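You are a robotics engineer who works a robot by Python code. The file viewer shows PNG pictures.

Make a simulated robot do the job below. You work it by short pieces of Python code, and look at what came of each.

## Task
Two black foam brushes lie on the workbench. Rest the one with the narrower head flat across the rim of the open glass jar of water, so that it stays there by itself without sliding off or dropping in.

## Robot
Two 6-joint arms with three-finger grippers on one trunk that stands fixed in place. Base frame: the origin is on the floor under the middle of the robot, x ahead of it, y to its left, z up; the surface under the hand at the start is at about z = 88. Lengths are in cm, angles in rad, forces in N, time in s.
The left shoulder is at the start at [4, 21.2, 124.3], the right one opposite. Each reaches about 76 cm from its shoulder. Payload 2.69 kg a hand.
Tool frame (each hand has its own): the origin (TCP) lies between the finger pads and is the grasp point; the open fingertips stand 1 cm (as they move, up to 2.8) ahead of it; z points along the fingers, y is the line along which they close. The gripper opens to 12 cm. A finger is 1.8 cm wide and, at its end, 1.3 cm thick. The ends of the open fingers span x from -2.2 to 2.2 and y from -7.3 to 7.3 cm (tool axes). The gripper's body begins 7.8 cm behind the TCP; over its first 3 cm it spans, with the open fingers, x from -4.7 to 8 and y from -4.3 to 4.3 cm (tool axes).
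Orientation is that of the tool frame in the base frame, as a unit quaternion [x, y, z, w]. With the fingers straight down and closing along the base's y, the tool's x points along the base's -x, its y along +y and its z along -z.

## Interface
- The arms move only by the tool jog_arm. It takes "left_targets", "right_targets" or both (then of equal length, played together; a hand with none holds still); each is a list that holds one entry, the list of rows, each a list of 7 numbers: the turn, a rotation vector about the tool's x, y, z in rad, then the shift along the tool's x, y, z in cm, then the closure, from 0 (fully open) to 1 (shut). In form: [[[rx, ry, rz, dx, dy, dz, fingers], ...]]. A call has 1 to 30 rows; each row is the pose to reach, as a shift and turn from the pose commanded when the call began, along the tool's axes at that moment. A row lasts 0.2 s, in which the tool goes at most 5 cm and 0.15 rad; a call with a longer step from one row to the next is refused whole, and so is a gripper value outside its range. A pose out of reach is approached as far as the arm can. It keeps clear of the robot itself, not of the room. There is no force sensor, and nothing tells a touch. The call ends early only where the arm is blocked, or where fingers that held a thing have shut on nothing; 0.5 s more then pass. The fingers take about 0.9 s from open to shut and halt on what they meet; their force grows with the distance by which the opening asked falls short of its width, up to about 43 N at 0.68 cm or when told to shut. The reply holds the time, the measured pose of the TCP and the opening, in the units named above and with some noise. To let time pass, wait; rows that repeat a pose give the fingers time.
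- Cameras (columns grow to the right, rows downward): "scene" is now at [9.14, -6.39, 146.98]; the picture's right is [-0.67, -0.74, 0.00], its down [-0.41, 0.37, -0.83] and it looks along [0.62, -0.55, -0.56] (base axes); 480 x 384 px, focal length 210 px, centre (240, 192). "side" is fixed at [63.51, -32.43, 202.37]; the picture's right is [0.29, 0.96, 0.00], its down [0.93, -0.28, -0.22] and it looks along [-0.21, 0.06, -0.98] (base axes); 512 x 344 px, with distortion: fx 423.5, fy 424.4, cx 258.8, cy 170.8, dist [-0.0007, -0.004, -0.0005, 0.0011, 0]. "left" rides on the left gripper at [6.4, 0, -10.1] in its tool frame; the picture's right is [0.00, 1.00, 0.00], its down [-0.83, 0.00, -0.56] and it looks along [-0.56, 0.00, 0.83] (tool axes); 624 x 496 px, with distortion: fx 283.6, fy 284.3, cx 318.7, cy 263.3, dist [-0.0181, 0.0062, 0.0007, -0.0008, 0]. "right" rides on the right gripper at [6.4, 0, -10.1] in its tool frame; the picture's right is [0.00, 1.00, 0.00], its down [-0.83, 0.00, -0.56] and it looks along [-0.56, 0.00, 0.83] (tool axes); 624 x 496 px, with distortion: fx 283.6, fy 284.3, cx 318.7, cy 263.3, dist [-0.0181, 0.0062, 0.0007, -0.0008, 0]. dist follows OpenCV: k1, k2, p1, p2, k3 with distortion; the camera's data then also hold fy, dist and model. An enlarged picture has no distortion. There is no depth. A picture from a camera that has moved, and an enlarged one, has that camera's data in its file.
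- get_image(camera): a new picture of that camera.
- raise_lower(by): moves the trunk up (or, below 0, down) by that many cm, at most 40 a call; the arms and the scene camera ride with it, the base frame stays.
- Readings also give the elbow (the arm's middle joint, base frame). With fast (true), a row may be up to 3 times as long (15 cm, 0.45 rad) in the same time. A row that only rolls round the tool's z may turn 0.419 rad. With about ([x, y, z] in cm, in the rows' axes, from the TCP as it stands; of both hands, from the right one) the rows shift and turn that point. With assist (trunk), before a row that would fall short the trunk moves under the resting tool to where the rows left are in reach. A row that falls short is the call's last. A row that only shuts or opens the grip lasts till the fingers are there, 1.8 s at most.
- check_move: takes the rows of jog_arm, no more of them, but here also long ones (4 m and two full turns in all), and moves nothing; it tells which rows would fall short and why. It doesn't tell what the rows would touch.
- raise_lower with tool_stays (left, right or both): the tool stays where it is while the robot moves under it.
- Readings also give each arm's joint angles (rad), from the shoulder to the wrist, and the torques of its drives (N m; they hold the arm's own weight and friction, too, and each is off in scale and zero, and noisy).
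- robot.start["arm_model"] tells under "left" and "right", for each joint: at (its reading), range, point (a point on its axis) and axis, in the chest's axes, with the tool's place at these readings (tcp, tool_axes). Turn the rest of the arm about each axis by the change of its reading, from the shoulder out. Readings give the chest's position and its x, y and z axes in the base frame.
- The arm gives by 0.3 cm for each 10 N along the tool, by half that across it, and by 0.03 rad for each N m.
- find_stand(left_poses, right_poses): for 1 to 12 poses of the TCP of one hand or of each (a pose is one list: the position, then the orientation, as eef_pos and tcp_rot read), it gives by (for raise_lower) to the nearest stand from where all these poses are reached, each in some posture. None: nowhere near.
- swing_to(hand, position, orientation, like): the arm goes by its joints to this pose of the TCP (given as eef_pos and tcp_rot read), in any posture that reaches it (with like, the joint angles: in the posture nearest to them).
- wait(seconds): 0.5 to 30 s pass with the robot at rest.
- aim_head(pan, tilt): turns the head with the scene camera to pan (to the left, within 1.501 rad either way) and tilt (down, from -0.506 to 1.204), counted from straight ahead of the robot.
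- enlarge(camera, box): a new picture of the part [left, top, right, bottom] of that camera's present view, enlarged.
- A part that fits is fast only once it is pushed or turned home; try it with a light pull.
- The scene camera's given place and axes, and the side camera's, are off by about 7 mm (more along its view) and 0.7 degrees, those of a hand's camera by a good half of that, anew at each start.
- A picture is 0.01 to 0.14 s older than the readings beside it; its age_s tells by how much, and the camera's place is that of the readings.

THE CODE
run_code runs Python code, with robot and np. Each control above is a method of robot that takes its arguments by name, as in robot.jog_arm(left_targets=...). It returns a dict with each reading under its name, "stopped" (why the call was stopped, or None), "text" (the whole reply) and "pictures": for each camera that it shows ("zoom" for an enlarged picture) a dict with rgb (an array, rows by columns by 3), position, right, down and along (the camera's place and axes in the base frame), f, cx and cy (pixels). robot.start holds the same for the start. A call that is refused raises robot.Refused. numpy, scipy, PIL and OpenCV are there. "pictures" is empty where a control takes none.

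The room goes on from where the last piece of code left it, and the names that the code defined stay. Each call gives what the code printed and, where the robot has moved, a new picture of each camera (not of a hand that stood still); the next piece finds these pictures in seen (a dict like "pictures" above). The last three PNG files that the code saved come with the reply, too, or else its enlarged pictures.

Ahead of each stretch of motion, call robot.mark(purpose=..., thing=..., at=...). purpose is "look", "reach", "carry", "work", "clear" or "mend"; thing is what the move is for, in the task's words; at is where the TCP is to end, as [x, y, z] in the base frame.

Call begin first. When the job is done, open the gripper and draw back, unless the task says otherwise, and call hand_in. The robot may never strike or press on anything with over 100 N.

Request:
begin()

```text
The code runs in /workdir/runs/start0.
clock: 0.0
left_eef_pos: [55.15, 21.22, 101.95]
left_tcp_rot: [0.0, 1.0, -0.001, 0.0]
left_width: 12.02
left_joint angles: [1.206, 0.0, 0.0, 0.805, 0.0, -2.011, 0.0]
left_joint torques: [15.52, -0.39, 0.06, 3.22, -0.09, 0.07, -0.07]
left_elbow: [32.58, 21.18, 116.39]
right_eef_pos: [26.09, -36.32, 123.65]
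right_tcp_rot: [0.0, 1.0, -0.001, 0.0]
right_width: 12.01
right_joint angles: [0.199, 2.405, 0.0, 1.972, 2.417, -1.468, 0.267]
right_joint torques: [3.54, 7.61, -0.2, -3.48, 0.09, -0.13, -0.06]
right_elbow: [2.36, -40.93, 146.17]
trunk travel left (down, up): [-37.0, 12.7]
chest position: [-0.04, -0.04, 124.24]
chest axes: [[1.0, 0.0, -0.0002], [0.0, 1.0, 0.0001], [0.0002, -0.0001, 1.0]]
head pan, tilt: [-0.731, 0.59]
at 0 s; pictures: scene, right, left, side
```

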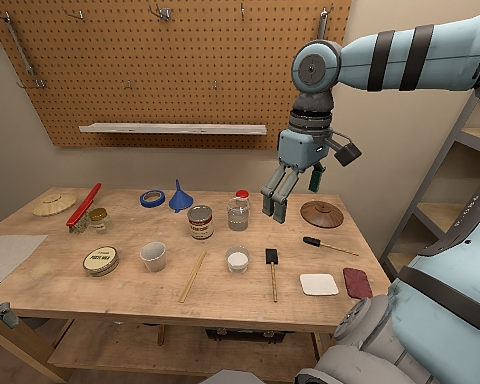

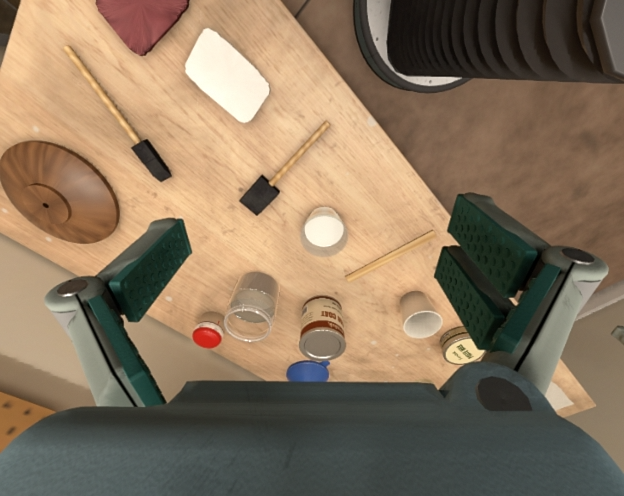

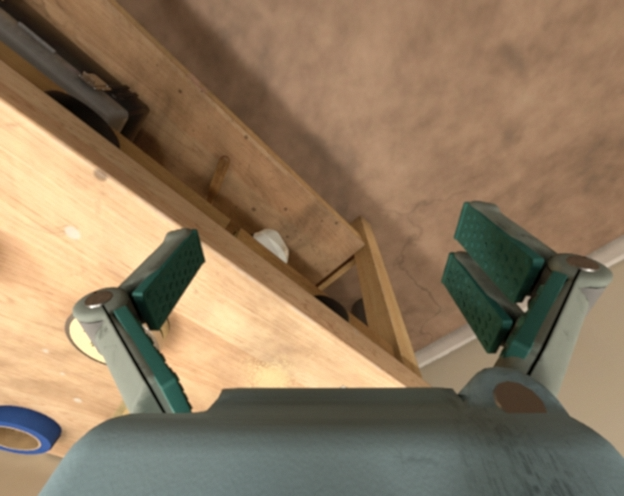

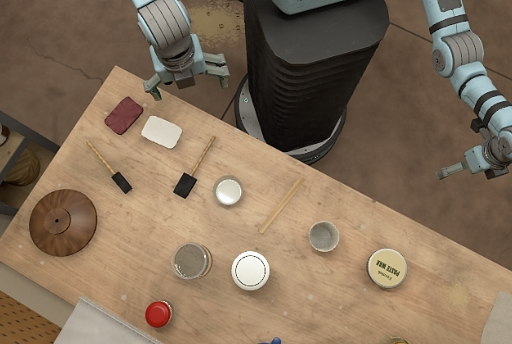

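```python
from PIL import Image
import cv2, json
S=robot.start
print(S.keys())
for k,p in S['pictures'].items():
    print(k,{a:(b if a!='rgb' else b.shape) for a,b in p.items()})
print(S['arm_model'])
def save(p,name):
    Image.fromarray(np.asarray(p['rgb']).astype(np.uint8)).save(name)
Z={}
def zoom(cam,box,name):
    r=robot.enlarge(camera=cam,box=box)
    p=r['pictures']['zoom']; Z[name]=p; save(p,name+'.png')
    print(name,{a:(b if a!='rgb' else b.shape) for a,b in p.items()})
    return p
zoom('side',[70,120,250,300],'s1')
zoom('right',[40,20,350,250],'r1')
zoom('scene',[200,180,380,315],'c1')
```

```text
dict_keys(['stopped', 'text', 'clock', 'left_eef_pos', 'left_tcp_rot', 'left_width', 'left_joint angles', 'left_joint torques', 'left_elbow', 'right_eef_pos', 'right_tcp_rot', 'right_width', 'right_joint angles', 'right_joint torques', 'right_elbow', 'trunk travel left (down, up)', 'chest position', 'chest axes', 'head pan, tilt', 'pictures', 'arm_model'])
scene {'position': array([  9.14,  -6.39, 146.98]), 'right': array([-6.675e-01, -7.446e-01,  1.000e-04]), 'down': array([-0.414 ,  0.3711, -0.8312]), 'along': array([ 0.6189, -0.5548, -0.556 ]), 'f': 209.6, 'cx': 240.0, 'cy': 192.0, 'age_s': 0.031, 'rgb': (384, 480, 3)}
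right {'position': array([ 19.63, -36.37, 133.84]), 'right': array([-6.2e-03,  1.0e+00,  9.0e-04]), 'down': array([0.8315, 0.0048, 0.5555]), 'along': array([ 0.5555,  0.0042, -0.8315]), 'f': 283.6, 'cx': 318.7, 'cy': 263.3, 'fy': 284.3, 'dist': array([-0.0181,  0.0062,  0.0007, -0.0008,  0.    ]), 'model': 'radial', 'age_s': 0.022, 'rgb': (496, 624, 3)}
left {'position': array([ 48.7 ,  21.27, 112.04]), 'right': array([0.0045, 1.    , 0.0016]), 'down': array([ 0.8312, -0.0046,  0.5559]), 'along': array([ 0.5559, -0.0012, -0.8312]), 'f': 283.6, 'cx': 318.7, 'cy': 263.3, 'fy': 284.3, 'dist': array([-0.0181,  0.0062,  0.0007, -0.0008,  0.    ]), 'model': 'radial', 'age_s': 0.029, 'rgb': (496, 624, 3)}
side {'position': array([ 63.51, -32.43, 202.37]), 'right': array([0.2889, 0.9574, 0.    ]), 'down': array([ 0.934 , -0.2819, -0.2193]), 'along': array([-0.21  ,  0.0634, -0.9756]), 'f': 423.5, 'cx': 258.8, 'cy': 170.8, 'fy': 424.4, 'dist': array([-0.0007, -0.004 , -0.0005,  0.0011,  0.    ]), 'model': 'radial', 'age_s': 0.114, 'rgb': (344, 512, 3)}
{'left': {'at': [1.20602, 0.0, 0.0, 0.80407, -0.00017, -2.0101, -0.00017], 'range': [[-1.15192, 2.96706], [-0.40143, 2.56563], [0.0, 0.0], [0.03491, 2.51327], [-2.86234, 2.86234], [-2.00713, 2.00713], [-3.00197, 3.00197]], 'point': [[3.98, 14.75, 0.01], [3.98, 21.22, 0.01], [12.19, 21.22, -3.13], [32.35, 21.22, -7.85], [40.45, 21.22, -7.11], [55.15, 21.22, -0.2], [55.15, 21.22, -5.7]], 'axis': [[0.0, -1.0, 0.0001], [0.3565, 0.0001, 0.9343], [0.0, 0.0, 0.0], [0.0, -1.0, 0.0001], [-0.905, 0.0, -0.4254], [0.0, -1.0, 0.0], [-0.0002, 0.0, 1.0]], 'slides': [False, False, False, False, False, False, False], 'tcp': [55.15, 21.22, -22.24], 'tool_axes': [[-1.0, 0.0001, -0.0002], [0.0001, 1.0, 0.0], [0.0002, 0.0, -1.0]]}, 'right': {'at': [0.19809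, 2.40489, 0.0, 1.97187, 2.4178, -1.468, 0.26669], 'range': [[-1.15192, 2.96706], [-0.40143, 2.56563], [0.0, 0.0], [0.03491, 2.51327], [-2.86234, 2.86234], [-2.00713, 2.00713], [-3.00197, 3.00197]], 'point': [[3.98, -14.73, 0.01], [3.98, -21.19, 0.01], [2.69, -27.1, 6.4], [2.42, -40.88, 21.85], [10.44, -40.59, 23.13], [26.03, -36.33, 21.47], [26.03, -36.33, 15.97]], 'axis': [[0.0, -1.0, 0.0001], [-0.9804, 0.0, -0.197], [0.0, 0.0, 0.0], [-0.1323, 0.7408, 0.6586], [0.9596, 0.2623, -0.1022], [0.2637, -0.9646, 0.0002], [0.0005, 0.0, -1.0]], 'slides': [False, False, False, False, False, False, False], 'tcp': [26.04, -36.34, -0.57], 'tool_axes': [[-1.0, -0.0001, -0.0005], [-0.0001, 1.0, 0.0], [0.0005, 0.0, -1.0]]}}
s1 {'position': array([ 63.51, -32.43, 202.37]), 'right': array([0.2889, 0.9574, 0.    ]), 'down': array([ 0.934 , -0.2819, -0.2193]), 'along': array([-0.21  ,  0.0634, -0.9756]), 'f': 813.6, 'cx': 446.2, 'cy': 97.3, 'age_s': 0.114, 'rgb': (346, 512, 3)}
r1 {'position': array([ 19.63, -36.37, 133.84]), 'right': array([-6.2e-03,  1.0e+00,  9.0e-04]), 'down': array([0.8315, 0.0048, 0.5555]), 'along': array([ 0.5555,  0.0042, -0.8315]), 'f': 564.1, 'cx': 560.5, 'cy': 506.2, 'age_s': 0.022, 'rgb': (497, 624, 3)}
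c1 {'position': array([  9.14,  -6.39, 146.98]), 'right': array([-6.675e-01, -7.446e-01,  1.000e-04]), 'down': array([-0.414 ,  0.3711, -0.8312]), 'along': array([ 0.6189, -0.5548, -0.556 ]), 'f': 558.8, 'cx': 106.7, 'cy': 44.0, 'age_s': 0.031, 'rgb': (384, 480, 3)}
at 0 s; pictures: s1.png, r1.png, c1.png
```

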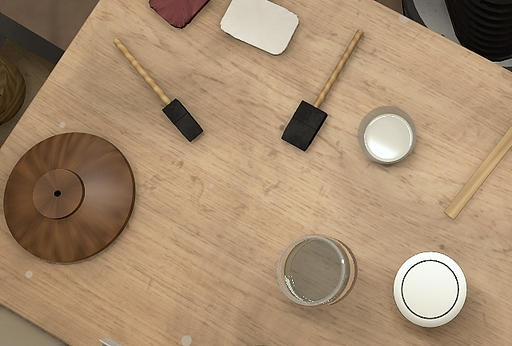

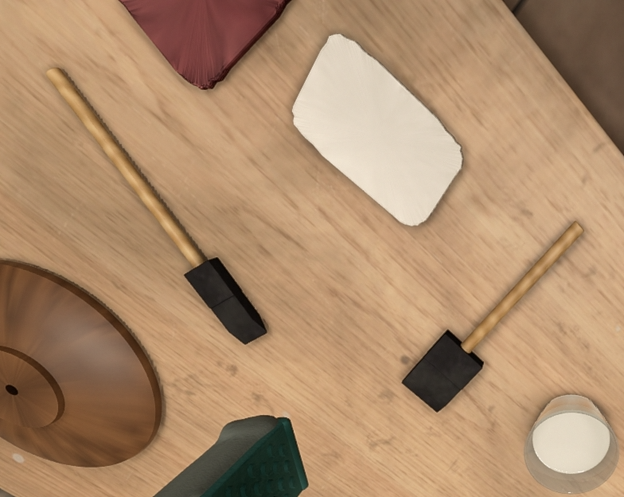

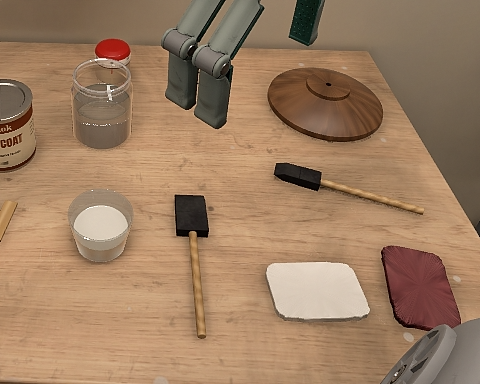

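```python
zoom('side',[70,135,155,200],'s2')
zoom('right',[50,35,200,190],'r2')
zoom('scene',[290,215,370,279],'c2')
```

```text
s2 {'position': array([ 63.51, -32.43, 202.37]), 'right': array([0.2889, 0.9574, 0.    ]), 'down': array([ 0.934 , -0.2819, -0.2193]), 'along': array([-0.21  ,  0.0634, -0.9756]), 'f': 2255.3, 'cx': 1036.1, 'cy': 190.1, 'age_s': 0.114, 'rgb': (346, 512, 3)}
r2 {'position': array([ 19.63, -36.37, 133.84]), 'right': array([-6.2e-03,  1.0e+00,  9.0e-04]), 'down': array([0.8315, 0.0048, 0.5555]), 'along': array([ 0.5555,  0.0042, -0.8315]), 'f': 894.1, 'cx': 928.2, 'cy': 728.2, 'age_s': 0.022, 'rgb': (497, 624, 3)}
c2 {'position': array([  9.14,  -6.39, 146.98]), 'right': array([-6.675e-01, -7.446e-01,  1.000e-04]), 'down': array([-0.414 ,  0.3711, -0.8312]), 'along': array([ 0.6189, -0.5548, -0.556 ]), 'f': 1257.3, 'cx': -300.0, 'cy': -138.0, 'age_s': 0.031, 'rgb': (384, 480, 3)}
at 0 s; pictures: s2.png, r2.png, c2.png
```

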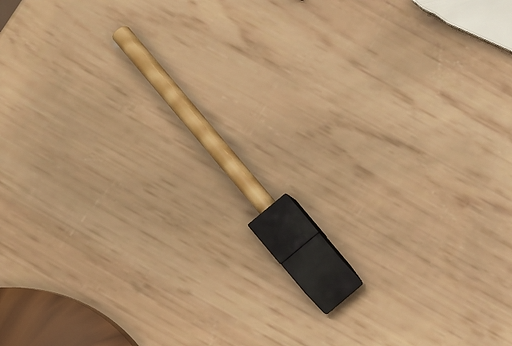

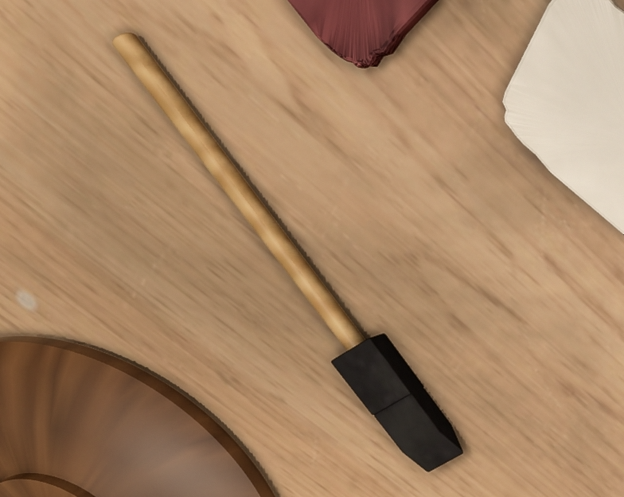

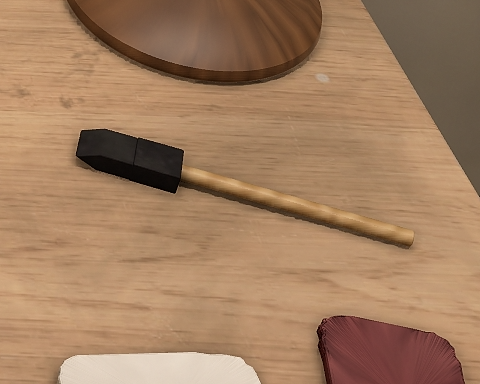

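```python
zoom('side',[150,230,235,292],'s3')
zoom('right',[200,260,305,350],'r3')
zoom('scene',[200,180,280,244],'c3')
```

```text
s3 {'position': array([ 63.51, -32.43, 202.37]), 'right': array([0.2889, 0.9574, 0.    ]), 'down': array([ 0.934 , -0.2819, -0.2193]), 'along': array([-0.21  ,  0.0634, -0.9756]), 'f': 2359.3, 'cx': 625.7, 'cy': -329.3, 'age_s': 0.114, 'rgb': (346, 512, 3)}
r3 {'position': array([ 19.63, -36.37, 133.84]), 'right': array([-6.2e-03,  1.0e+00,  9.0e-04]), 'down': array([0.8315, 0.0048, 0.5555]), 'along': array([ 0.5555,  0.0042, -0.8315]), 'f': 1563.0, 'cx': 677.7, 'cy': 18.4, 'age_s': 0.022, 'rgb': (497, 624, 3)}
c3 {'position': array([  9.14,  -6.39, 146.98]), 'right': array([-6.675e-01, -7.446e-01,  1.000e-04]), 'down': array([-0.414 ,  0.3711, -0.8312]), 'along': array([ 0.6189, -0.5548, -0.556 ]), 'f': 1257.3, 'cx': 240.0, 'cy': 72.0, 'age_s': 0.031, 'rgb': (384, 480, 3)}
at 0 s; pictures: s3.png, r3.png, c3.png
```

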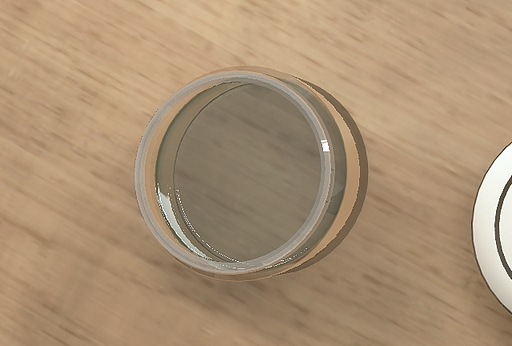

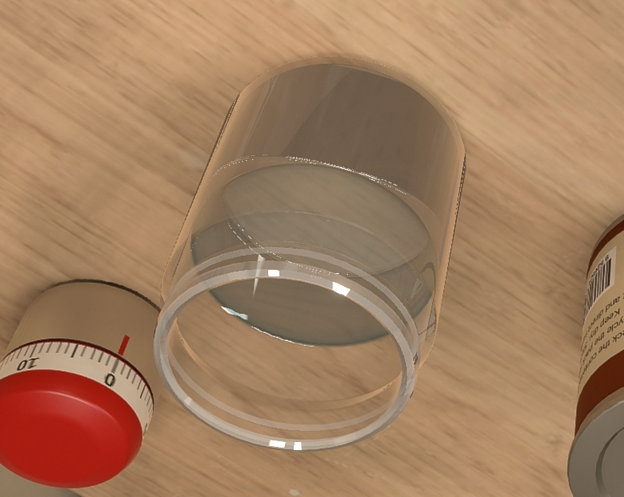

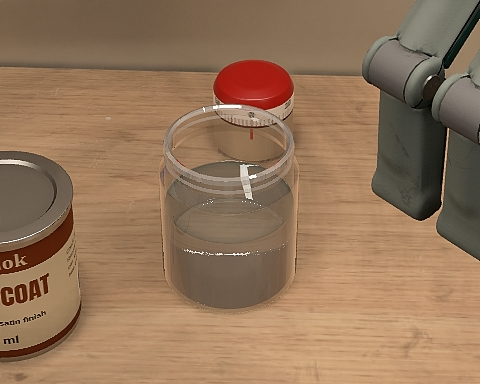

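```python
def ray(p,u,v):
    if 'dist' in p:
        K=np.array([[p['f'],0,p['cx']],[0,p.get('fy',p['f']),p['cy']],[0,0,1]])
        x,y=cv2.undistortPoints(np.array([[[u,v]]],float),K,np.array(p['dist']))[0,0]
    else: x,y=(u-p['cx'])/p['f'],(v-p['cy'])/p['f']
    d=np.array(p['along'])+x*np.array(p['right'])+y*np.array(p['down'])
    return np.array(p['position'],float),d/np.linalg.norm(d)
def onz(p,u,v,z):
    o,d=ray(p,u,v); return o+d*(z-o[2])/d[2]
def tri(obs):
    A=np.zeros((3,3));b=np.zeros(3);R=[]
    for p,u,v in obs:
        if isinstance(p,str): p=Z[p]
        o,d=ray(p,u,v);M=np.eye(3)-np.outer(d,d);A+=M;b+=M@o;R.append((o,M))
    x=np.linalg.solve(A,b)
    return x.round(2),[round(float(np.linalg.norm(M@(x-o))),2) for o,M in R]
def proj(p,X):
    X=np.atleast_2d(X)-p['position']
    z=X@p['along'];x=X@p['right']/z;y=X@p['down']/z
    if 'dist' in p:
        k1,k2,p1,p2,k3=p['dist'];r2=x*x+y*y;f=1+k1*r2+k2*r2*r2
        x,y=x*f+2*p1*x*y+p2*(r2+2*x*x),y*f+p1*(r2+2*y*y)+2*p2*x*y
    return np.c_[p['cx']+p['f']*x,p['cy']+p.get('fy',p['f'])*y]
print('handle end',tri([('s2',120,32),('r2',124,39),('c2',412,239)]))
print('junction',tri([('s2',265,207),('r2',352,345),('c2',182,178)]))
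print('head corner top A',tri([('s2',248,224),('r2',331,360),('c2',184,150)]))
print('head corner top B',tri([('s2',286,194),('r2',371,338),('c2',180,178)]))
print('tip A',tri([('s2',327,315),('r2',428,471),('c2',80,131)]))
print('tip B',tri([('s2',363,284),('r2',462,453),('c2',76,155)]))
print('rim',tri([('s3',235,172),('r3',285,359),('c3',229,143)]))
for n,pts in {'s2':[(120,32),(265,207),(248,224),(286,194),(327,315),(363,284)],'r2':[(124,39),(352,345),(331,360),(371,338),(428,471),(462,453)],'c2':[(412,239),(182,178),(184,150),(180,178),(80,131),(76,155)]}.items():
    print(n,[onz(Z[n],*q,89).round(1) for q in pts])
print('wide',tri([('s1',282,138),('r1',402,381),('c1',205,195)]),tri([('s1',305,151),('r1',437,412),('c1',175,196)]))
zoom('side',[160,125,245,210],'s4')
zoom('right',[220,110,350,225],'r4')
```

```text
handle end (array([ 17.18, -68.32,  89.28]), [0.13, 0.41, 0.32])
junction (array([ 28.48, -63.29,  88.86]), [0.05, 0.33, 0.36])
head corner top A (array([ 29.19, -64.13,  89.78]), [0.16, 0.53, 0.4])
head corner top B (array([ 28.2 , -61.94,  89.78]), [0.18, 0.51, 0.37])
tip A (array([ 34.71, -61.64,  88.85]), [0.19, 0.55, 0.42])
tip B (array([ 33.69, -59.52,  89.06]), [0.25, 0.52, 0.37])
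rim (array([ 57.31, -48.62,  98.16]), [0.4, 0.47, 0.42])
s2 [array([ 17.1, -68.5,  89. ]), array([ 28.5, -63.3,  89. ]), array([ 29.1, -64.3,  89. ]), array([ 28.1, -62.1,  89. ]), array([ 34.9, -61.5,  89. ]), array([ 33.9, -59.4,  89. ])]
r2 [array([ 16.8, -68.3,  89. ]), array([ 28.1, -63.3,  89. ]), array([ 28.8, -64.5,  89. ]), array([ 27.8, -62.3,  89. ]), array([ 34.1, -61.5,  89. ]), array([ 33.2, -59.6,  89. ])]
c2 [array([ 17.5, -68.7,  89. ]), array([ 28.8, -63. ,  89. ]), array([ 29.9, -65.2,  89. ]), array([ 28.9, -62.9,  89. ]), array([ 35.1, -61.7,  89. ]), array([ 34.1, -59.8,  89. ])]
wide (array([ 37.7 , -49.35,  89.04]), [0.51, 0.56, 0.45]) (array([ 40.5 , -46.73,  88.66]), [0.41, 0.45, 0.32])
s4 {'position': array([ 63.51, -32.43, 202.37]), 'right': array([0.2889, 0.9574, 0.    ]), 'down': array([ 0.934 , -0.2819, -0.2193]), 'along': array([-0.21  ,  0.0634, -0.9756]), 'f': 1725.1, 'cx': 485.5, 'cy': 186.0, 'age_s': 0.114, 'rgb': (346, 512, 3)}
r4 {'position': array([ 19.63, -36.37, 133.84]), 'right': array([-6.2e-03,  1.0e+00,  9.0e-04]), 'down': array([0.8315, 0.0048, 0.5555]), 'along': array([ 0.5555,  0.0042, -0.8315]), 'f': 1215.9, 'cx': 457.0, 'cy': 660.5, 'age_s': 0.022, 'rgb': (497, 624, 3)}
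at 0 s; pictures: s4.png, r4.png
```

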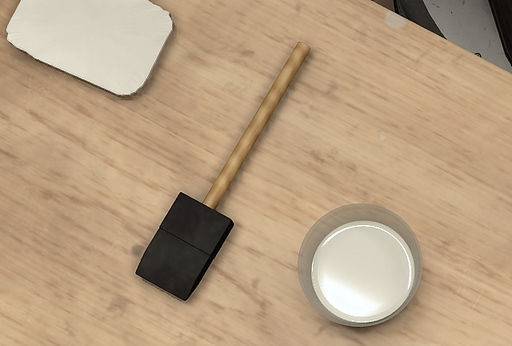

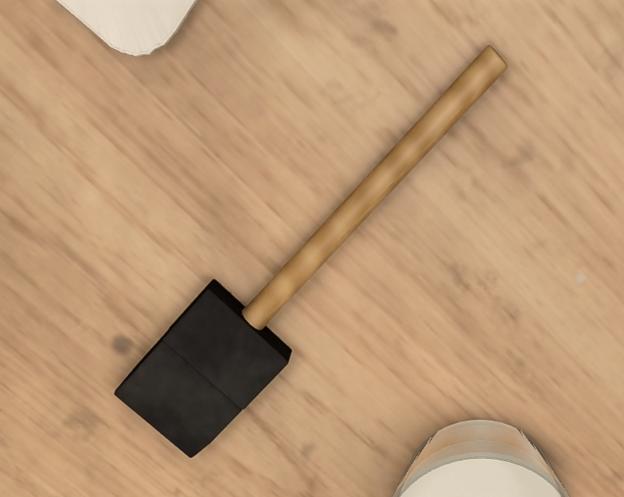

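```python
from scipy.spatial.transform import Rotation as Rot
from scipy.optimize import least_squares
def toolR(yaw,tilt):
    y=np.radians(yaw);t=np.radians(tilt)
    b=np.array([np.cos(y),np.sin(y),0]);u=np.array([0,0,1.])
    z=np.sin(t)*b-np.cos(t)*u; x=-np.cos(t)*b-np.sin(t)*u
    return Rot.from_matrix(np.c_[x,np.cross(z,x),z])
cmdP=np.array(S['right_eef_pos'],float);cmdR=Rot.from_quat(S['right_tcp_rot'])
def row(P,R,g,P0=None,R0=None):
    P0=cmdP if P0 is None else P0;R0=cmdR if R0 is None else R0
    return [float(a) for a in list((R0.inv()*R).as_rotvec())+list(R0.inv().apply(np.array(P)-P0))+[g]]
J=np.array([57.3,-48.6])
for tilt in (0,3,6):
    b=np.array([np.cos(np.radians(-27)),np.sin(np.radians(-27))])
    pl=np.r_[J-6.9*b-2.3*np.sin(np.radians(tilt))*b,101.2]
    rows=[row([19.5,-67.3,99],toolR(24,tilt),.6),row([19.5,-67.3,91],toolR(24,tilt),.6),row([21,-66,103],toolR(24,tilt),.6),row(pl+[0,0,4],toolR(-27,tilt),.6),row(pl,toolR(-27,tilt),.6)]
    print(tilt,pl,robot.check_move(right_targets=[rows])['text'])
# top-down rectified views
def rect(p,x0,x1,y0,y1,z,res=10):
    xs=np.arange(x0,x1,1/res);ys=np.arange(y0,y1,1/res)
    X,Y=np.meshgrid(xs,ys,indexing='ij')
    uv=proj(p,np.c_[X.ravel(),Y.ravel(),np.full(X.size,z)]).astype(np.float32)
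    return cv2.remap(np.asarray(p['rgb']).astype(np.uint8),uv[:,0].reshape(X.shape)-.5,uv[:,1].reshape(X.shape)-.5,cv2.INTER_CUBIC)
ims=[rect(Z[n],10,65,-80,-30,88,8) for n in ('s1','r1','c1')]
Image.fromarray(np.hstack(ims)).save('rect.png')
```

```text
0 [ 51.15205498 -45.46746555 101.2       ] right hand would fall short: row 1, 2, 3, 4, 5 (row 1: joint 5 at its end (1 is at the shoulder); short by 30.8 cm and 0.314 rad; another posture of the arm reaches the last pose; with assist the robot looks for a place from which the rows are in reach)
3 [ 51.04480212 -45.41281749 101.2       ] right hand would fall short: row 1, 2, 3, 4, 5 (row 1: joint 5 at its end (1 is at the shoulder); short by 31.1 cm and 0.332 rad; another posture of the arm reaches the last pose; with assist the robot looks for a place from which the rows are in reach)
6 [ 50.93784323 -45.35831921 101.2       ] right hand would fall short: row 1, 2, 3, 4, 5 (row 1: joint 5 at its end (1 is at the shoulder); short by 31.4 cm and 0.332 rad; another posture of the arm reaches the last pose; with assist the robot looks for a place from which the rows are in reach)
at 0 s; pictures: scene, side, rect.png
```

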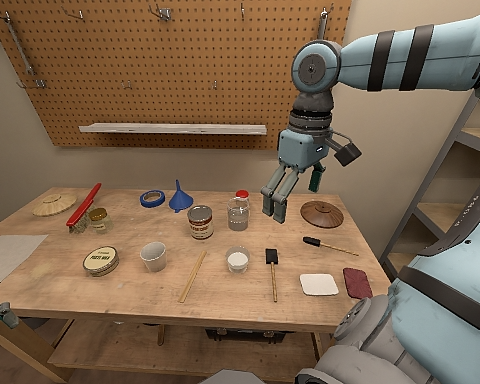

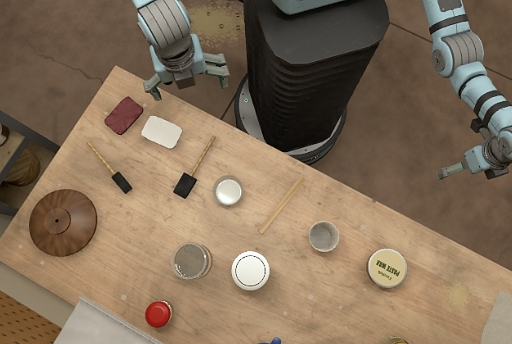

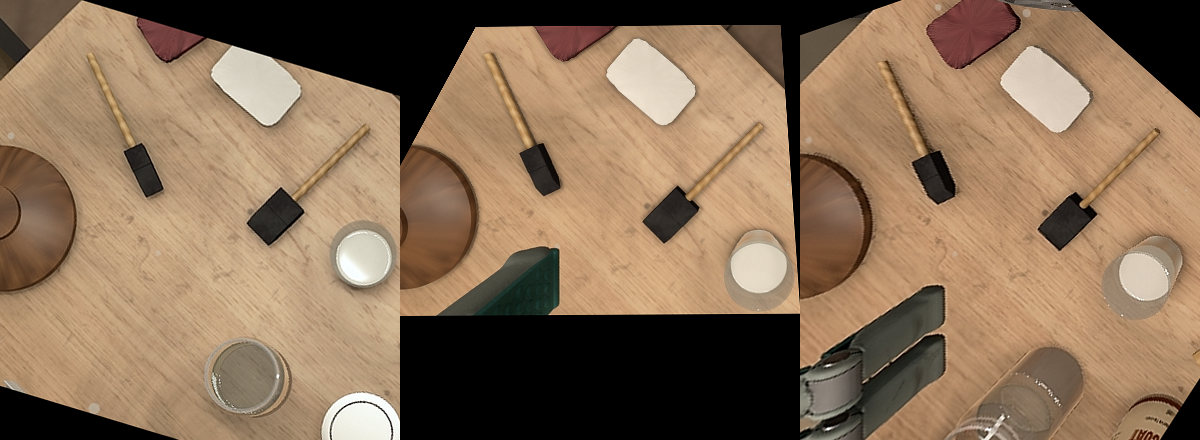

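```python
M=S['arm_model']['right']
AT=np.array(M['at']);RG=np.array(M['range']);PT=np.array(M['point']);AX=np.array(M['axis'])
chest=np.array([0,0,124.24])
def fk(q,ch=None,full=False):
    ch=chest if ch is None else ch
    R=np.eye(3);t=np.zeros(3);pts=[]
    for i in range(7):
        pts.append(R@PT[i]+t+ch)
        if i==2: continue
        Ri=Rot.from_rotvec(AX[i]/np.linalg.norm(AX[i])*(q[i]-AT[i])).as_matrix()
        t=R@(PT[i]-Ri@PT[i])+t;R=R@Ri
    P=R@np.array(M['tcp'])+t+ch;Rt=R@np.array(M['tool_axes']).T
    return (P,Rt,np.array(pts)) if full else (P,Rt)
idx=[0,1,3,4,5,6]
def ik(P,R,q0,ch=None,bounded=True):
    def f(x):
        q=np.zeros(7);q[idx]=x;p,r=fk(q,ch)
        return np.r_[p-P,20*(Rot.from_matrix(r)*R.inv()).as_rotvec()]
    x0=np.array(q0)[idx]
    if bounded: s=least_squares(f,np.clip(x0,RG[idx,0]+1e-4,RG[idx,1]-1e-4),bounds=(RG[idx,0],RG[idx,1]))
    else: s=least_squares(f,x0)
    q=np.zeros(7);q[idx]=s.x;return q,np.linalg.norm(s.fun)
rng=np.random.default_rng(0)
def allik(P,R,ch=None,n=40):
    out=[]
    for _ in range(n):
        q,e=ik(np.array(P,float),R,rng.uniform(RG[:,0],RG[:,1]),ch)
        if e<.05 and not any(np.abs(q-o).max()<.05 for o in out): out.append(q)
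    return out
np.set_printoptions(precision=3,suppress=True,linewidth=160)
for nm,P,R in [('pre',[19.5,-67.3,99],toolR(24,0)),('grasp',[19.5,-67.3,91],toolR(24,0)),('above',[51.1,-45.5,105],toolR(-27,0)),('place',[51.1,-45.5,101.2],toolR(-27,0)),('place4',[51.,-45.4,101.2],toolR(-27,4))]:
    print(nm)
    for q in allik(P,R): print('  ',q,fk(q,full=True)[2][3])
q=np.array(S['right_joint angles'])
for s in np.linspace(0,1,11):
    q,e=ik(cmdP+(np.array([19.5,-67.3,99])-cmdP)*s,toolR(24*s,0),q,bounded=False);print(round(s,1),q,round(e,3),fk(q,full=True)[2][3])
```

```text
pre
grasp
above
   [ 1.399  0.486  0.     0.455  0.084 -1.873  0.016] [ 29.988 -34.897 122.559]
place
   [ 1.309  0.488  0.     0.474  0.125 -1.811  0.027] [ 29.709 -34.938 120.228]
place4
   [ 1.152  0.509  0.     0.779  0.21  -1.901  0.083] [ 28.497 -35.472 116.373]
0.0 [ 0.195  2.407  0.     1.971  2.419 -1.466  0.266] 0.0 [  2.478 -40.836 146.133]
0.1 [ 0.269  2.175  0.     1.989  2.225 -1.591  0.299] 0.0 [  2.22  -45.308 141.053]
0.2 [ 0.427  1.863  0.     1.984  2.007 -1.848  0.327] 0.0 [  3.004 -49.261 133.092]
0.3 [ 0.588  1.571  0.     1.911  1.797 -2.163  0.28 ] 1.28 [  6.285 -50.506 125.793]
0.4 [ 0.486  1.571  0.     1.779  1.695 -2.146  0.075] 2.985 [  6.43  -50.506 125.552]
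0.5 [ 0.384  1.571  0.     1.612  1.608 -2.098 -0.155] 4.208 [  6.55  -50.506 125.294]
0.6 [ 0.283  1.571  0.     1.42   1.55  -2.02  -0.4  ] 4.845 [  6.641 -50.506 125.03 ]
0.7 [ 0.181  1.571  0.     1.223  1.53  -1.916 -0.641] 4.864 [  6.706 -50.506 124.758]
0.8 [ 0.073  1.571  0.     1.042  1.552 -1.791 -0.862] 4.311 [  6.745 -50.506 124.46 ]
0.9 [-0.051  1.571  0.     0.891  1.617 -1.652 -1.057] 3.279 [  6.749 -50.506 124.117]
1.0 [-0.196  1.571  0.     0.776  1.72  -1.503 -1.224] 1.866 [  6.7   -50.506 123.716]
at 0 s; pictures: none, as the robot has not moved
```

```python
E=np.array([17.1,-68.4]);bd=np.array([np.cos(np.radians(24)),np.sin(np.radians(24))])
for dz in (0,4,8,12):
  ch=chest+[0,0,dz]
  for s in (2.7,4,6):
    g=E+s*bd
    o=[]
    for z in (91,97,104):
        q,e=ik(np.r_[g,z],toolR(24,0),[0,1.1,0,.8,1.3,-1.5,-1],ch);o.append(f'z{z}:{q[idx].round(2)} e{e:.1f}')
    print(dz,s,*o)
  for tilt in (0,3,6):
    o=[]
    for z in (101.2,105):
        b=np.array([np.cos(np.radians(-27)),np.sin(np.radians(-27))])
        q,e=ik(np.r_[J-6.9*b-2.3*np.sin(np.radians(tilt))*b,z],toolR(-27,tilt),[1.2,.5,0,.7,.1,-1.8,0],ch);o.append(f'z{z}:{q[idx].round(2)} e{e:.1f}')
    print('   place tilt',tilt,*o)
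```

```text
0 2.7 z91:[-0.62  1.57  0.89  1.99 -1.12 -1.2 ] e0.4 z97:[-0.31  1.57  0.8   1.8  -1.41 -1.22] e1.6 z104:[ 0.1   1.57  0.77  1.5  -1.71 -1.22] e1.9
0 4 z91:[-0.59  1.57  0.93  1.95 -1.12 -1.15] e0.2 z97:[-0.29  1.57  0.85  1.77 -1.4  -1.16] e1.4 z104:[ 0.1   1.57  0.83  1.51 -1.71 -1.16] e1.7
0 6 z91:[-0.26  1.44  0.97  1.61 -1.28 -1.05] e0.0 z97:[-0.27  1.57  0.93  1.74 -1.39 -1.07] e1.0 z104:[ 0.09  1.57  0.92  1.52 -1.69 -1.08] e1.3
   place tilt 0 z101.2:[ 1.31  0.49  0.47  0.12 -1.81  0.03] e0.0 z105:[ 1.4   0.48  0.45  0.08 -1.87  0.02] e0.0
   place tilt 3 z101.2:[ 1.18  0.5   0.72  0.19 -1.89  0.07] e0.0 z105:[ 1.27  0.5   0.71  0.15 -1.96  0.05] e0.0
   place tilt 6 z101.2:[ 1.1   0.52  0.88  0.24 -1.92  0.11] e0.0 z105:[ 1.19  0.52  0.88  0.21 -1.99  0.09] e0.0
4 2.7 z91:[-0.22  1.33  0.83  1.54 -1.25 -1.18] e0.0 z97:[-0.52  1.57  0.85  1.94 -1.22 -1.21] e0.9 z104:[-0.14  1.57  0.77  1.68 -1.55 -1.22] e1.9
4 4 z91:[-0.14  1.3   0.84  1.46 -1.29 -1.15] e0.0 z97:[-0.49  1.57  0.9   1.9  -1.21 -1.15] e0.7 z104:[-0.13  1.57  0.83  1.66 -1.54 -1.16] e1.7
4 6 z91:[-0.02  1.25  0.85  1.34 -1.35 -1.12] e0.0 z97:[-0.46  1.57  0.98  1.84 -1.21 -1.07] e0.2 z104:[-0.12  1.57  0.92  1.65 -1.52 -1.08] e1.2
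   place tilt 0 z101.2:[ 1.27  0.48  0.39  0.14 -1.69  0.03] e0.0 z105:[ 1.31  0.49  0.46  0.12 -1.8   0.03] e0.0
   place tilt 3 z101.2:[ 1.12  0.5   0.68  0.22 -1.79  0.08] e0.0 z105:[ 1.18  0.5   0.72  0.19 -1.88  0.07] e0.0
   place tilt 6 z101.2:[ 1.02  0.51  0.85  0.26 -1.82  0.12] e0.0 z105:[ 1.09  0.52  0.88  0.24 -1.91  0.11] e0.0
8 2.7 z91:[ 0.05  1.16  0.63  1.28 -1.27 -1.3 ] e0.0 z97:[-0.43  1.45  0.89  1.76 -1.17 -1.16] e0.0 z104:[-0.37  1.57  0.81  1.84 -1.36 -1.22] e1.5
8 4 z91:[ 0.09  1.15  0.65  1.23 -1.29 -1.27] e0.0 z97:[-0.29  1.4   0.9   1.62 -1.24 -1.12] e0.0 z104:[-0.34  1.57  0.86  1.81 -1.36 -1.16] e1.3
8 6 z91:[ 0.16  1.12  0.66  1.15 -1.32 -1.24] e0.0 z97:[-0.12  1.33  0.91  1.45 -1.33 -1.07] e0.0 z104:[-0.32  1.57  0.94  1.76 -1.35 -1.07] e0.8
   place tilt 0 z101.2:[ 1.28  0.47  0.21  0.13 -1.51  0.01] e0.2 z105:[ 1.27  0.48  0.38  0.14 -1.68  0.02] e0.0
   place tilt 3 z101.2:[ 1.08  0.49  0.59  0.22 -1.66  0.07] e0.0 z105:[ 1.11  0.5   0.68  0.22 -1.78  0.08] e0.0
   place tilt 6 z101.2:[ 0.97  0.5   0.78  0.27 -1.7   0.11] e0.0 z105:[ 1.02  0.51  0.85  0.26 -1.82  0.12] e0.0
12 2.7 z91:[ 0.41  1.03  0.21  1.02 -1.17 -1.55] e0.3 z97:[-0.08  1.24  0.74  1.4  -1.27 -1.23] e0.0 z104:[-0.57  1.57  0.87  1.97 -1.17 -1.21] e0.7
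12 4 z91:[ 0.45  1.02  0.21  0.97 -1.18 -1.53] e0.2 z97:[-0.02  1.22  0.76  1.34 -1.3  -1.21] e0.0 z104:[-0.54  1.57  0.92  1.92 -1.17 -1.15] e0.4
12 6 z91:[ 0.5   0.99  0.21  0.91 -1.19 -1.49] e0.2 z97:[ 0.07  1.18  0.77  1.24 -1.34 -1.17] e0.0 z104:[-0.45  1.55  0.99  1.82 -1.18 -1.06] e0.0
   place tilt 0 z101.2:[ 1.19  0.46  0.21  0.17 -1.41  0.02] e0.8 z105:[ 1.27  0.47  0.21  0.13 -1.5   0.01] e0.2
   place tilt 3 z101.2:[ 1.13  0.47  0.33  0.19 -1.45  0.03] e0.0 z105:[ 1.08  0.48  0.58  0.22 -1.65  0.07] e0.0
   place tilt 6 z101.2:[ 0.96  0.48  0.65  0.26 -1.56  0.09] e0.0 z105:[ 0.97  0.5   0.78  0.27 -1.7   0.11] e0.0
at 0 s; pictures: none, as the robot has not moved
```

```python
ch=chest+[0,0,8]
Ppre=np.r_[E+4.5*bd,97.0];Rg=toolR(24,2)
qpre,e=ik(Ppre,Rg,[0,1.1,0,.8,1.3,-1.5,-1],ch);print(Ppre,qpre,e)
q0=np.array(S['right_joint angles'])
for s in np.linspace(0,1,11):
    P,R,pts=fk(q0+(qpre-q0)*s,ch,True);print(round(s,1),P,R[:,2],pts[3])
b=np.array([np.cos(np.radians(-27)),np.sin(np.radians(-27))])
poses=[list(Ppre)+list(Rg.as_quat()),list(np.r_[E+2.7*bd,91])+list(Rg.as_quat()),list(np.r_[J-6.9*b,101.2])+list(toolR(-27,2).as_quat()),list(np.r_[J-6.9*b,106])+list(toolR(-27,2).as_quat())]
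print(robot.find_stand(right_poses=[[float(a) for a in p] for p in poses])['text'])
```

```text
[ 21.211 -66.57   97.   ] [-0.315  1.409  0.     0.902  1.68  -1.212 -1.138] 1.198919087300631e-12
0.0 [ 26.042 -36.356 131.689] [ 0.002 -0.001 -1.   ] [  2.4   -40.878 154.091]
0.1 [ 29.186 -38.828 130.778] [ 0.069  0.043 -0.997] [  3.827 -42.941 152.099]
0.2 [ 31.865 -41.708 129.325] [ 0.128  0.077 -0.989] [  5.064 -44.788 149.831]
0.3 [ 33.953 -44.955 127.246] [ 0.176  0.099 -0.979] [  6.075 -46.401 147.321]
0.4 [ 35.307 -48.48  124.486] [ 0.212  0.108 -0.971] [  6.829 -47.764 144.611]
0.5 [ 35.785 -52.154 121.038] [ 0.231  0.105 -0.967] [  7.304 -48.864 141.749]
0.6 [ 35.248 -55.817 116.944] [ 0.233  0.092 -0.968] [  7.483 -49.689 138.781]
0.7 [ 33.581 -59.283 112.307] [ 0.215  0.072 -0.974] [  7.355 -50.231 135.761]
0.8 [ 30.7   -62.356 107.288] [ 0.176  0.05  -0.983] [  6.92  -50.486 132.739]
0.9 [ 26.57  -64.843 102.1  ] [ 0.115  0.029 -0.993] [  6.182 -50.449 129.769]
1.0 [ 21.211 -66.57   97.   ] [ 0.032  0.014 -0.999] [  5.154 -50.123 126.9  ]
by: None
at 0 s; pictures: scene, side
```

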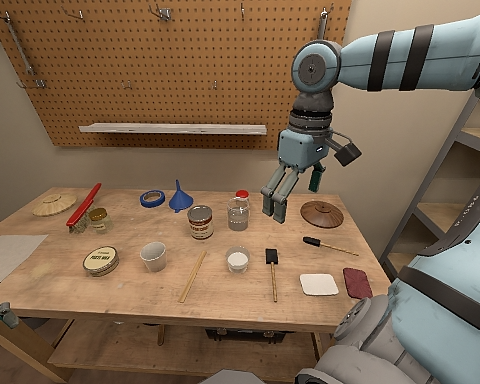

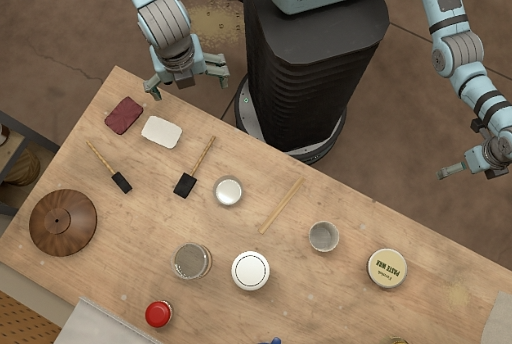

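```python
def fs(*ps):
    return robot.find_stand(right_poses=[[float(a) for a in list(P)+list(R.as_quat())] for P,R in ps])['text']
for i,p in enumerate(poses): print(i,fs((p[:3],Rot.from_quat(p[3:]))))
for tilt in (0,2,4,6):
    pl=J-6.9*b-2.3*np.sin(np.radians(tilt))*b
    print('place',tilt,fs((np.r_[pl,101.2],toolR(-27,tilt))),fs((np.r_[pl,105],toolR(-27,tilt))),'with grasp',fs((np.r_[pl,101.2],toolR(-27,tilt)),(np.r_[E+2.7*bd,91],toolR(24,tilt))))
for s in (2.7,4.5,7,10,13):
    print(s,[(z,fs((np.r_[E+s*bd,z],Rg))) for z in (91,94,97,100)])
```

```text
0 by: -20.0
1 by: None
2 by: None
3 by: None
place 0 by: None by: None with grasp by: None
place 2 by: None by: None with grasp by: None
place 4 by: None by: None with grasp by: None
place 6 by: 0.0 by: 0.0 with grasp by: None
2.7 [(91, 'by: None'), (94, 'by: None'), (97, 'by: None'), (100, 'by: None')]
4.5 [(91, 'by: None'), (94, 'by: -20.0'), (97, 'by: -20.0'), (100, 'by: 10.0')]
7 [(91, 'by: 0.0'), (94, 'by: -20.0'), (97, 'by: -20.0'), (100, 'by: 10.0')]
10 [(91, 'by: 0.0'), (94, 'by: 0.0'), (97, 'by: 0.0'), (100, 'by: -10.0')]
13 [(91, 'by: -10.0'), (94, 'by: -10.0'), (97, 'by: 0.0'), (100, 'by: 0.0')]
at 0 s; pictures: scene, side
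```

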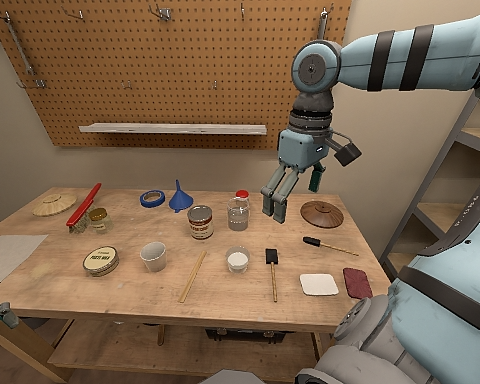

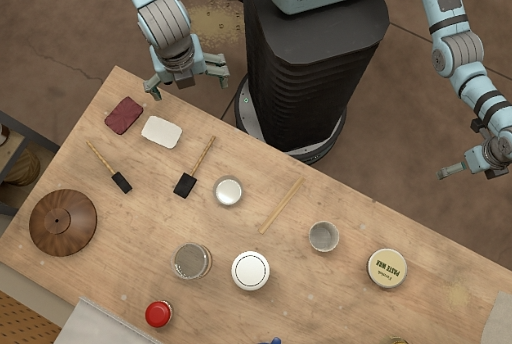

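```python
for d in (0.5,1,1.5,2,2.5,3,4,6):
    print(d,robot.check_move(left_targets=[[[0,0,0,-d,0,1,0]]])['text'])
for P,R in [(np.r_[J-6.9*b,101.2],toolR(-27,2)),(np.r_[J-6.9*b,101.2],toolR(-27,0)),(np.r_[J-6.0*b,101.2],toolR(-27,0))]:
    print(robot.check_move(right_targets=[[row(P,R,0)]])['text'])
```

```text
0.5 every row is in reach
1 every row is in reach
1.5 every row is in reach
2 every row is in reach
2.5 every row is in reach
3 left hand would fall short: row 1 (row 1: the arm is stretched; short by 0.7 cm and 0.0 rad; no clear posture reaches the last pose from here; it does with the tool turned by [0.0, -0.262, 0.0] rad about the base axes; with assist the robot looks for a place from which the rows are in reach)
4 left hand would fall short: row 1 (row 1: the arm is stretched; short by 1.7 cm and 0.0 rad; no clear posture reaches the last pose from here; it does with the tool turned by [0.0, -0.262, 0.0] rad about the base axes; with assist the robot looks for a place from which the rows are in reach)
6 left hand would fall short: row 1 (row 1: the arm is stretched; short by 3.7 cm and 0.0 rad; no clear posture reaches the last pose from here; it does with the tool turned by [0.0, -0.524, 0.0] rad about the base axes; with assist the robot looks for a place from which the rows are in reach)
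right hand would fall short: row 1 (row 1: joint 2 at its end (1 is at the shoulder); short by 7.4 cm and 0.105 rad; another posture of the arm reaches the last pose; with assist the robot looks for a place from which the rows are in reach)
right hand would fall short: row 1 (row 1: joint 2 at its end (1 is at the shoulder); short by 8.1 cm and 0.105 rad; another posture of the arm reaches the last pose; with assist the robot looks for a place from which the rows are in reach)
right hand would fall short: row 1 (row 1: joint 2 at its end (1 is at the shoulder); short by 8.8 cm and 0.105 rad; no clear posture reaches the last pose from here; it does with the tool turned by [-0.122, -0.227, 0.0] rad about the base axes; with assist the robot looks for a place from which the rows are in reach)
at 0 s; pictures: scene, side
```

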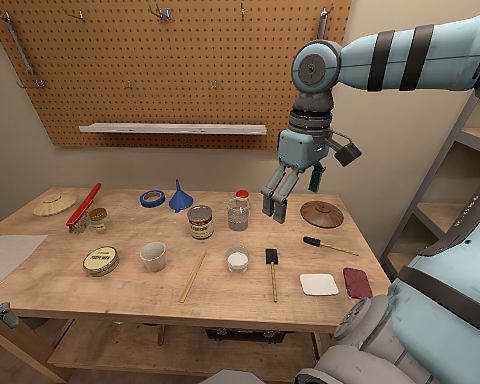

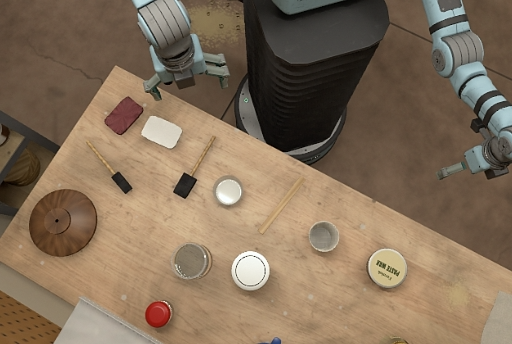

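```python
def zq(cam,box,name):
    Z[name]=robot.enlarge(camera=cam,box=box)['pictures']['zoom'];return Z[name]
for i,bx in enumerate([[0,0,250,200],[0,130,250,330],[180,60,430,260],[180,200,430,400]]): zq('right',bx,f'rA{i}')
for i,bx in enumerate([[40,80,220,200],[40,180,220,300],[160,130,340,250],[130,220,310,340]]): zq('side',bx,f'sA{i}')
Rg=toolR(24,3);Ppre=np.r_[E+5*bd,96.5]
qpre,e=ik(Ppre,Rg,[0,1.1,0,.8,1.3,-1.5,-1],ch);print(qpre,e)
robot.mark(purpose='reach',thing='foam brush with the narrower head',at=[float(a) for a in Ppre])
r=robot.raise_lower(by=8);print(r['text'])
r=robot.swing_to(hand='right',position=[float(a) for a in Ppre],orientation=[float(a) for a in Rg.as_quat()],like=[float(a) for a in qpre]);print(r['text'])
```

```text
[-0.255  1.374  0.     0.888  1.633 -1.229 -1.146] 3.248214730131698e-14
clock: 1.5
left_eef_pos: [55.22, 21.11, 109.96]
left_tcp_rot: [0.0, 1.0, -0.001, -0.001]
left_width: 12.02
left_joint angles: [1.204, 0.0, 0.0, 0.801, 0.0, -2.007, 0.0]
left_joint torques: [15.89, -0.71, 0.02, 3.38, -0.12, 0.02, -0.06]
left_elbow: [32.52, 21.25, 124.36]
right_eef_pos: [26.17, -36.4, 131.7]
right_tcp_rot: [0.0, 1.0, -0.001, 0.0]
right_width: 12.01
right_joint angles: [0.197, 2.403, 0.0, 1.974, 2.416, -1.466, 0.269]
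right_joint torques: [3.82, 7.83, -0.37, -3.54, 0.13, -0.17, -0.09]
right_elbow: [2.41, -40.84, 154.38]
trunk travel left (down, up): [-45.0, 4.7]
chest position: [-0.08, -0.05, 132.38]
chest axes: [[1.0, 0.0, -0.0002], [0.0, 1.0, 0.0003], [0.0002, -0.0003, 1.0]]
head pan, tilt: [-0.731, 0.59]
clock: 3.5
left_eef_pos: [55.21, 21.29, 110.14]
left_tcp_rot: [0.0, 1.0, -0.001, 0.0]
left_width: 12.02
left_joint angles: [1.206, 0.0, 0.0, 0.803, 0.0, -2.009, 0.0]
left_joint torques: [15.51, -0.65, 0.08, 3.01, -0.15, 0.08, -0.07]
left_elbow: [32.3, 21.06, 124.48]
right_eef_pos: [21.66, -66.32, 96.38]
right_tcp_rot: [-0.209, 0.977, 0.009, 0.029]
right_width: 12.01
right_joint angles: [-0.236, 1.361, 0.0, 0.871, 1.627, -1.236, -1.164]
right_joint torques: [3.38, 15.6, -0.27, -0.31, 0.15, -0.17, -0.16]
right_elbow: [5.37, -50.1, 125.78]
trunk travel left (down, up): [-45.0, 4.7]
chest position: [-0.07, -0.03, 132.42]
chest axes: [[1.0, -0.0001, -0.0003], [0.0001, 1.0, 0.0002], [0.0003, -0.0002, 1.0]]
head pan, tilt: [-0.731, 0.59]
at 4 s; pictures: scene, right, left, side, 073_zoom.png, 074_zoom.png, 075_zoom.png
```

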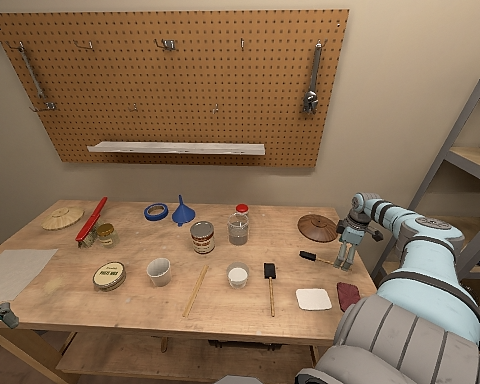

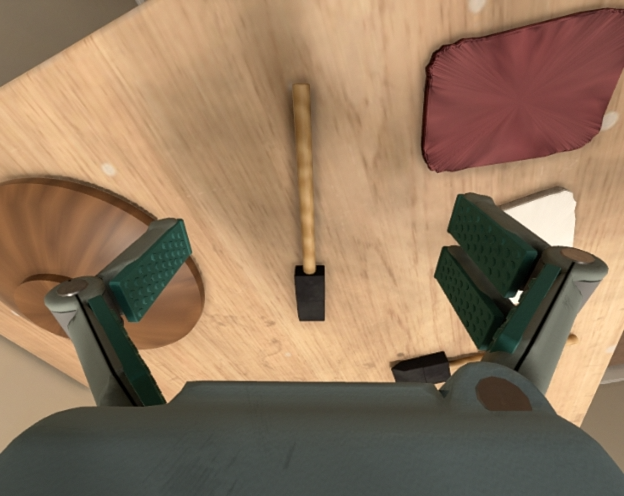

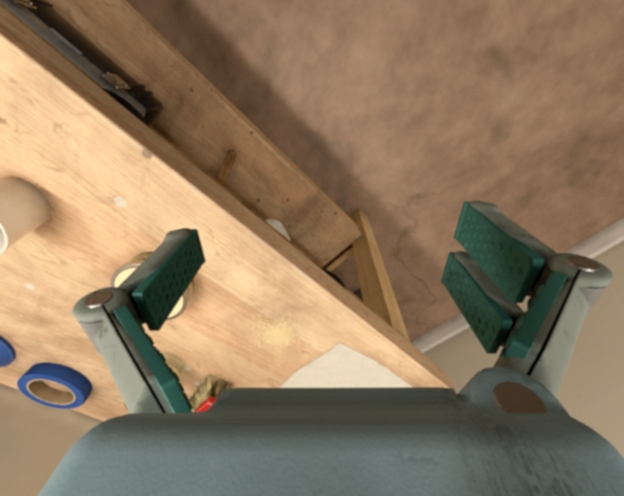

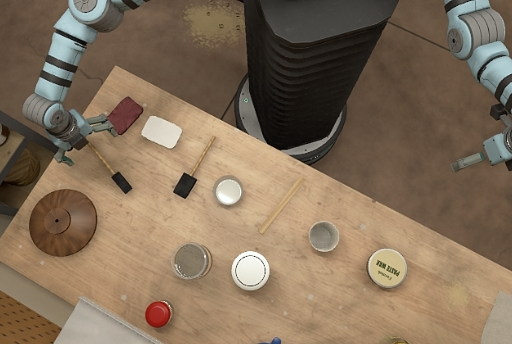

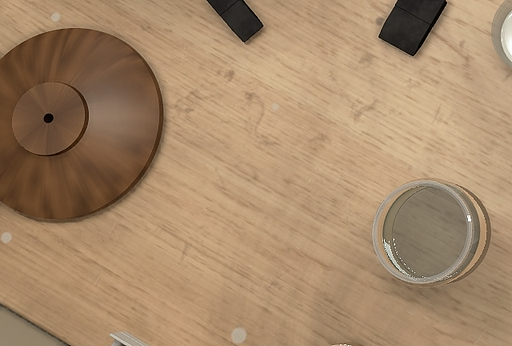

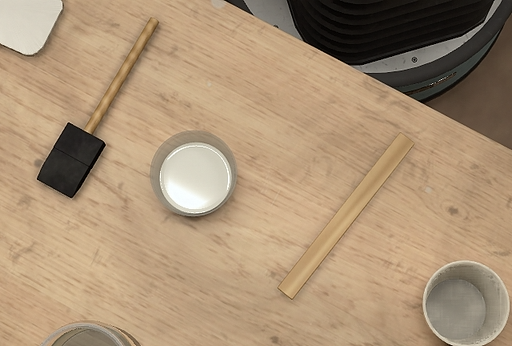

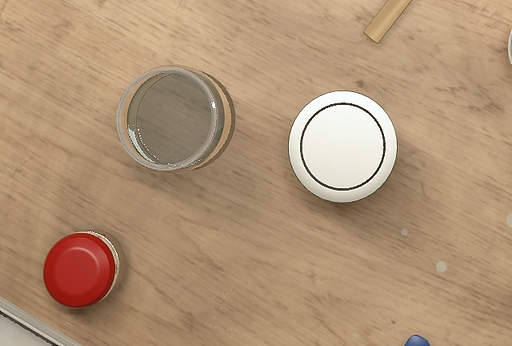

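```python
cmdP=Ppre.copy();cmdR=Rg;rB=r
Z['rB']=seen['right'];Z['rA']=S['pictures']['right'];Z['cB']=seen['scene']
for i,bx in enumerate([[60,0,360,240],[280,0,580,240],[170,170,450,394]]): zq('right',bx,f'rB{i}')
zoom('right',[230,60,380,180],'rb1')
zoom('right',[240,225,380,337],'rb2')
zoom('scene',[290,215,370,279],'cb1')
```

```text
rb1 {'position': array([ 15.35, -69.32, 106.13]), 'right': array([-0.413,  0.911,  0.004]), 'down': array([0.727, 0.327, 0.604]), 'along': array([ 0.549,  0.253, -0.797]), 'f': 1158.1, 'cx': 367.8, 'cy': 836.7, 'age_s': 0.037, 'rgb': (497, 624, 3)}
rb2 {'position': array([ 15.35, -69.32, 106.13]), 'right': array([-0.413,  0.911,  0.004]), 'down': array([0.727, 0.327, 0.604]), 'along': array([ 0.549,  0.253, -0.797]), 'f': 1258.1, 'cx': 350.4, 'cy': 169.9, 'age_s': 0.037, 'rgb': (497, 624, 3)}
cb1 {'position': array([  9.15,  -6.4 , 155.15]), 'right': array([-0.667, -0.745,  0.   ]), 'down': array([-0.414,  0.371, -0.831]), 'along': array([ 0.619, -0.555, -0.556]), 'f': 1257.3, 'cx': -300.0, 'cy': -138.0, 'age_s': 0.046, 'rgb': (384, 480, 3)}
at 4 s; pictures: rb1.png, rb2.png, cb1.png
```

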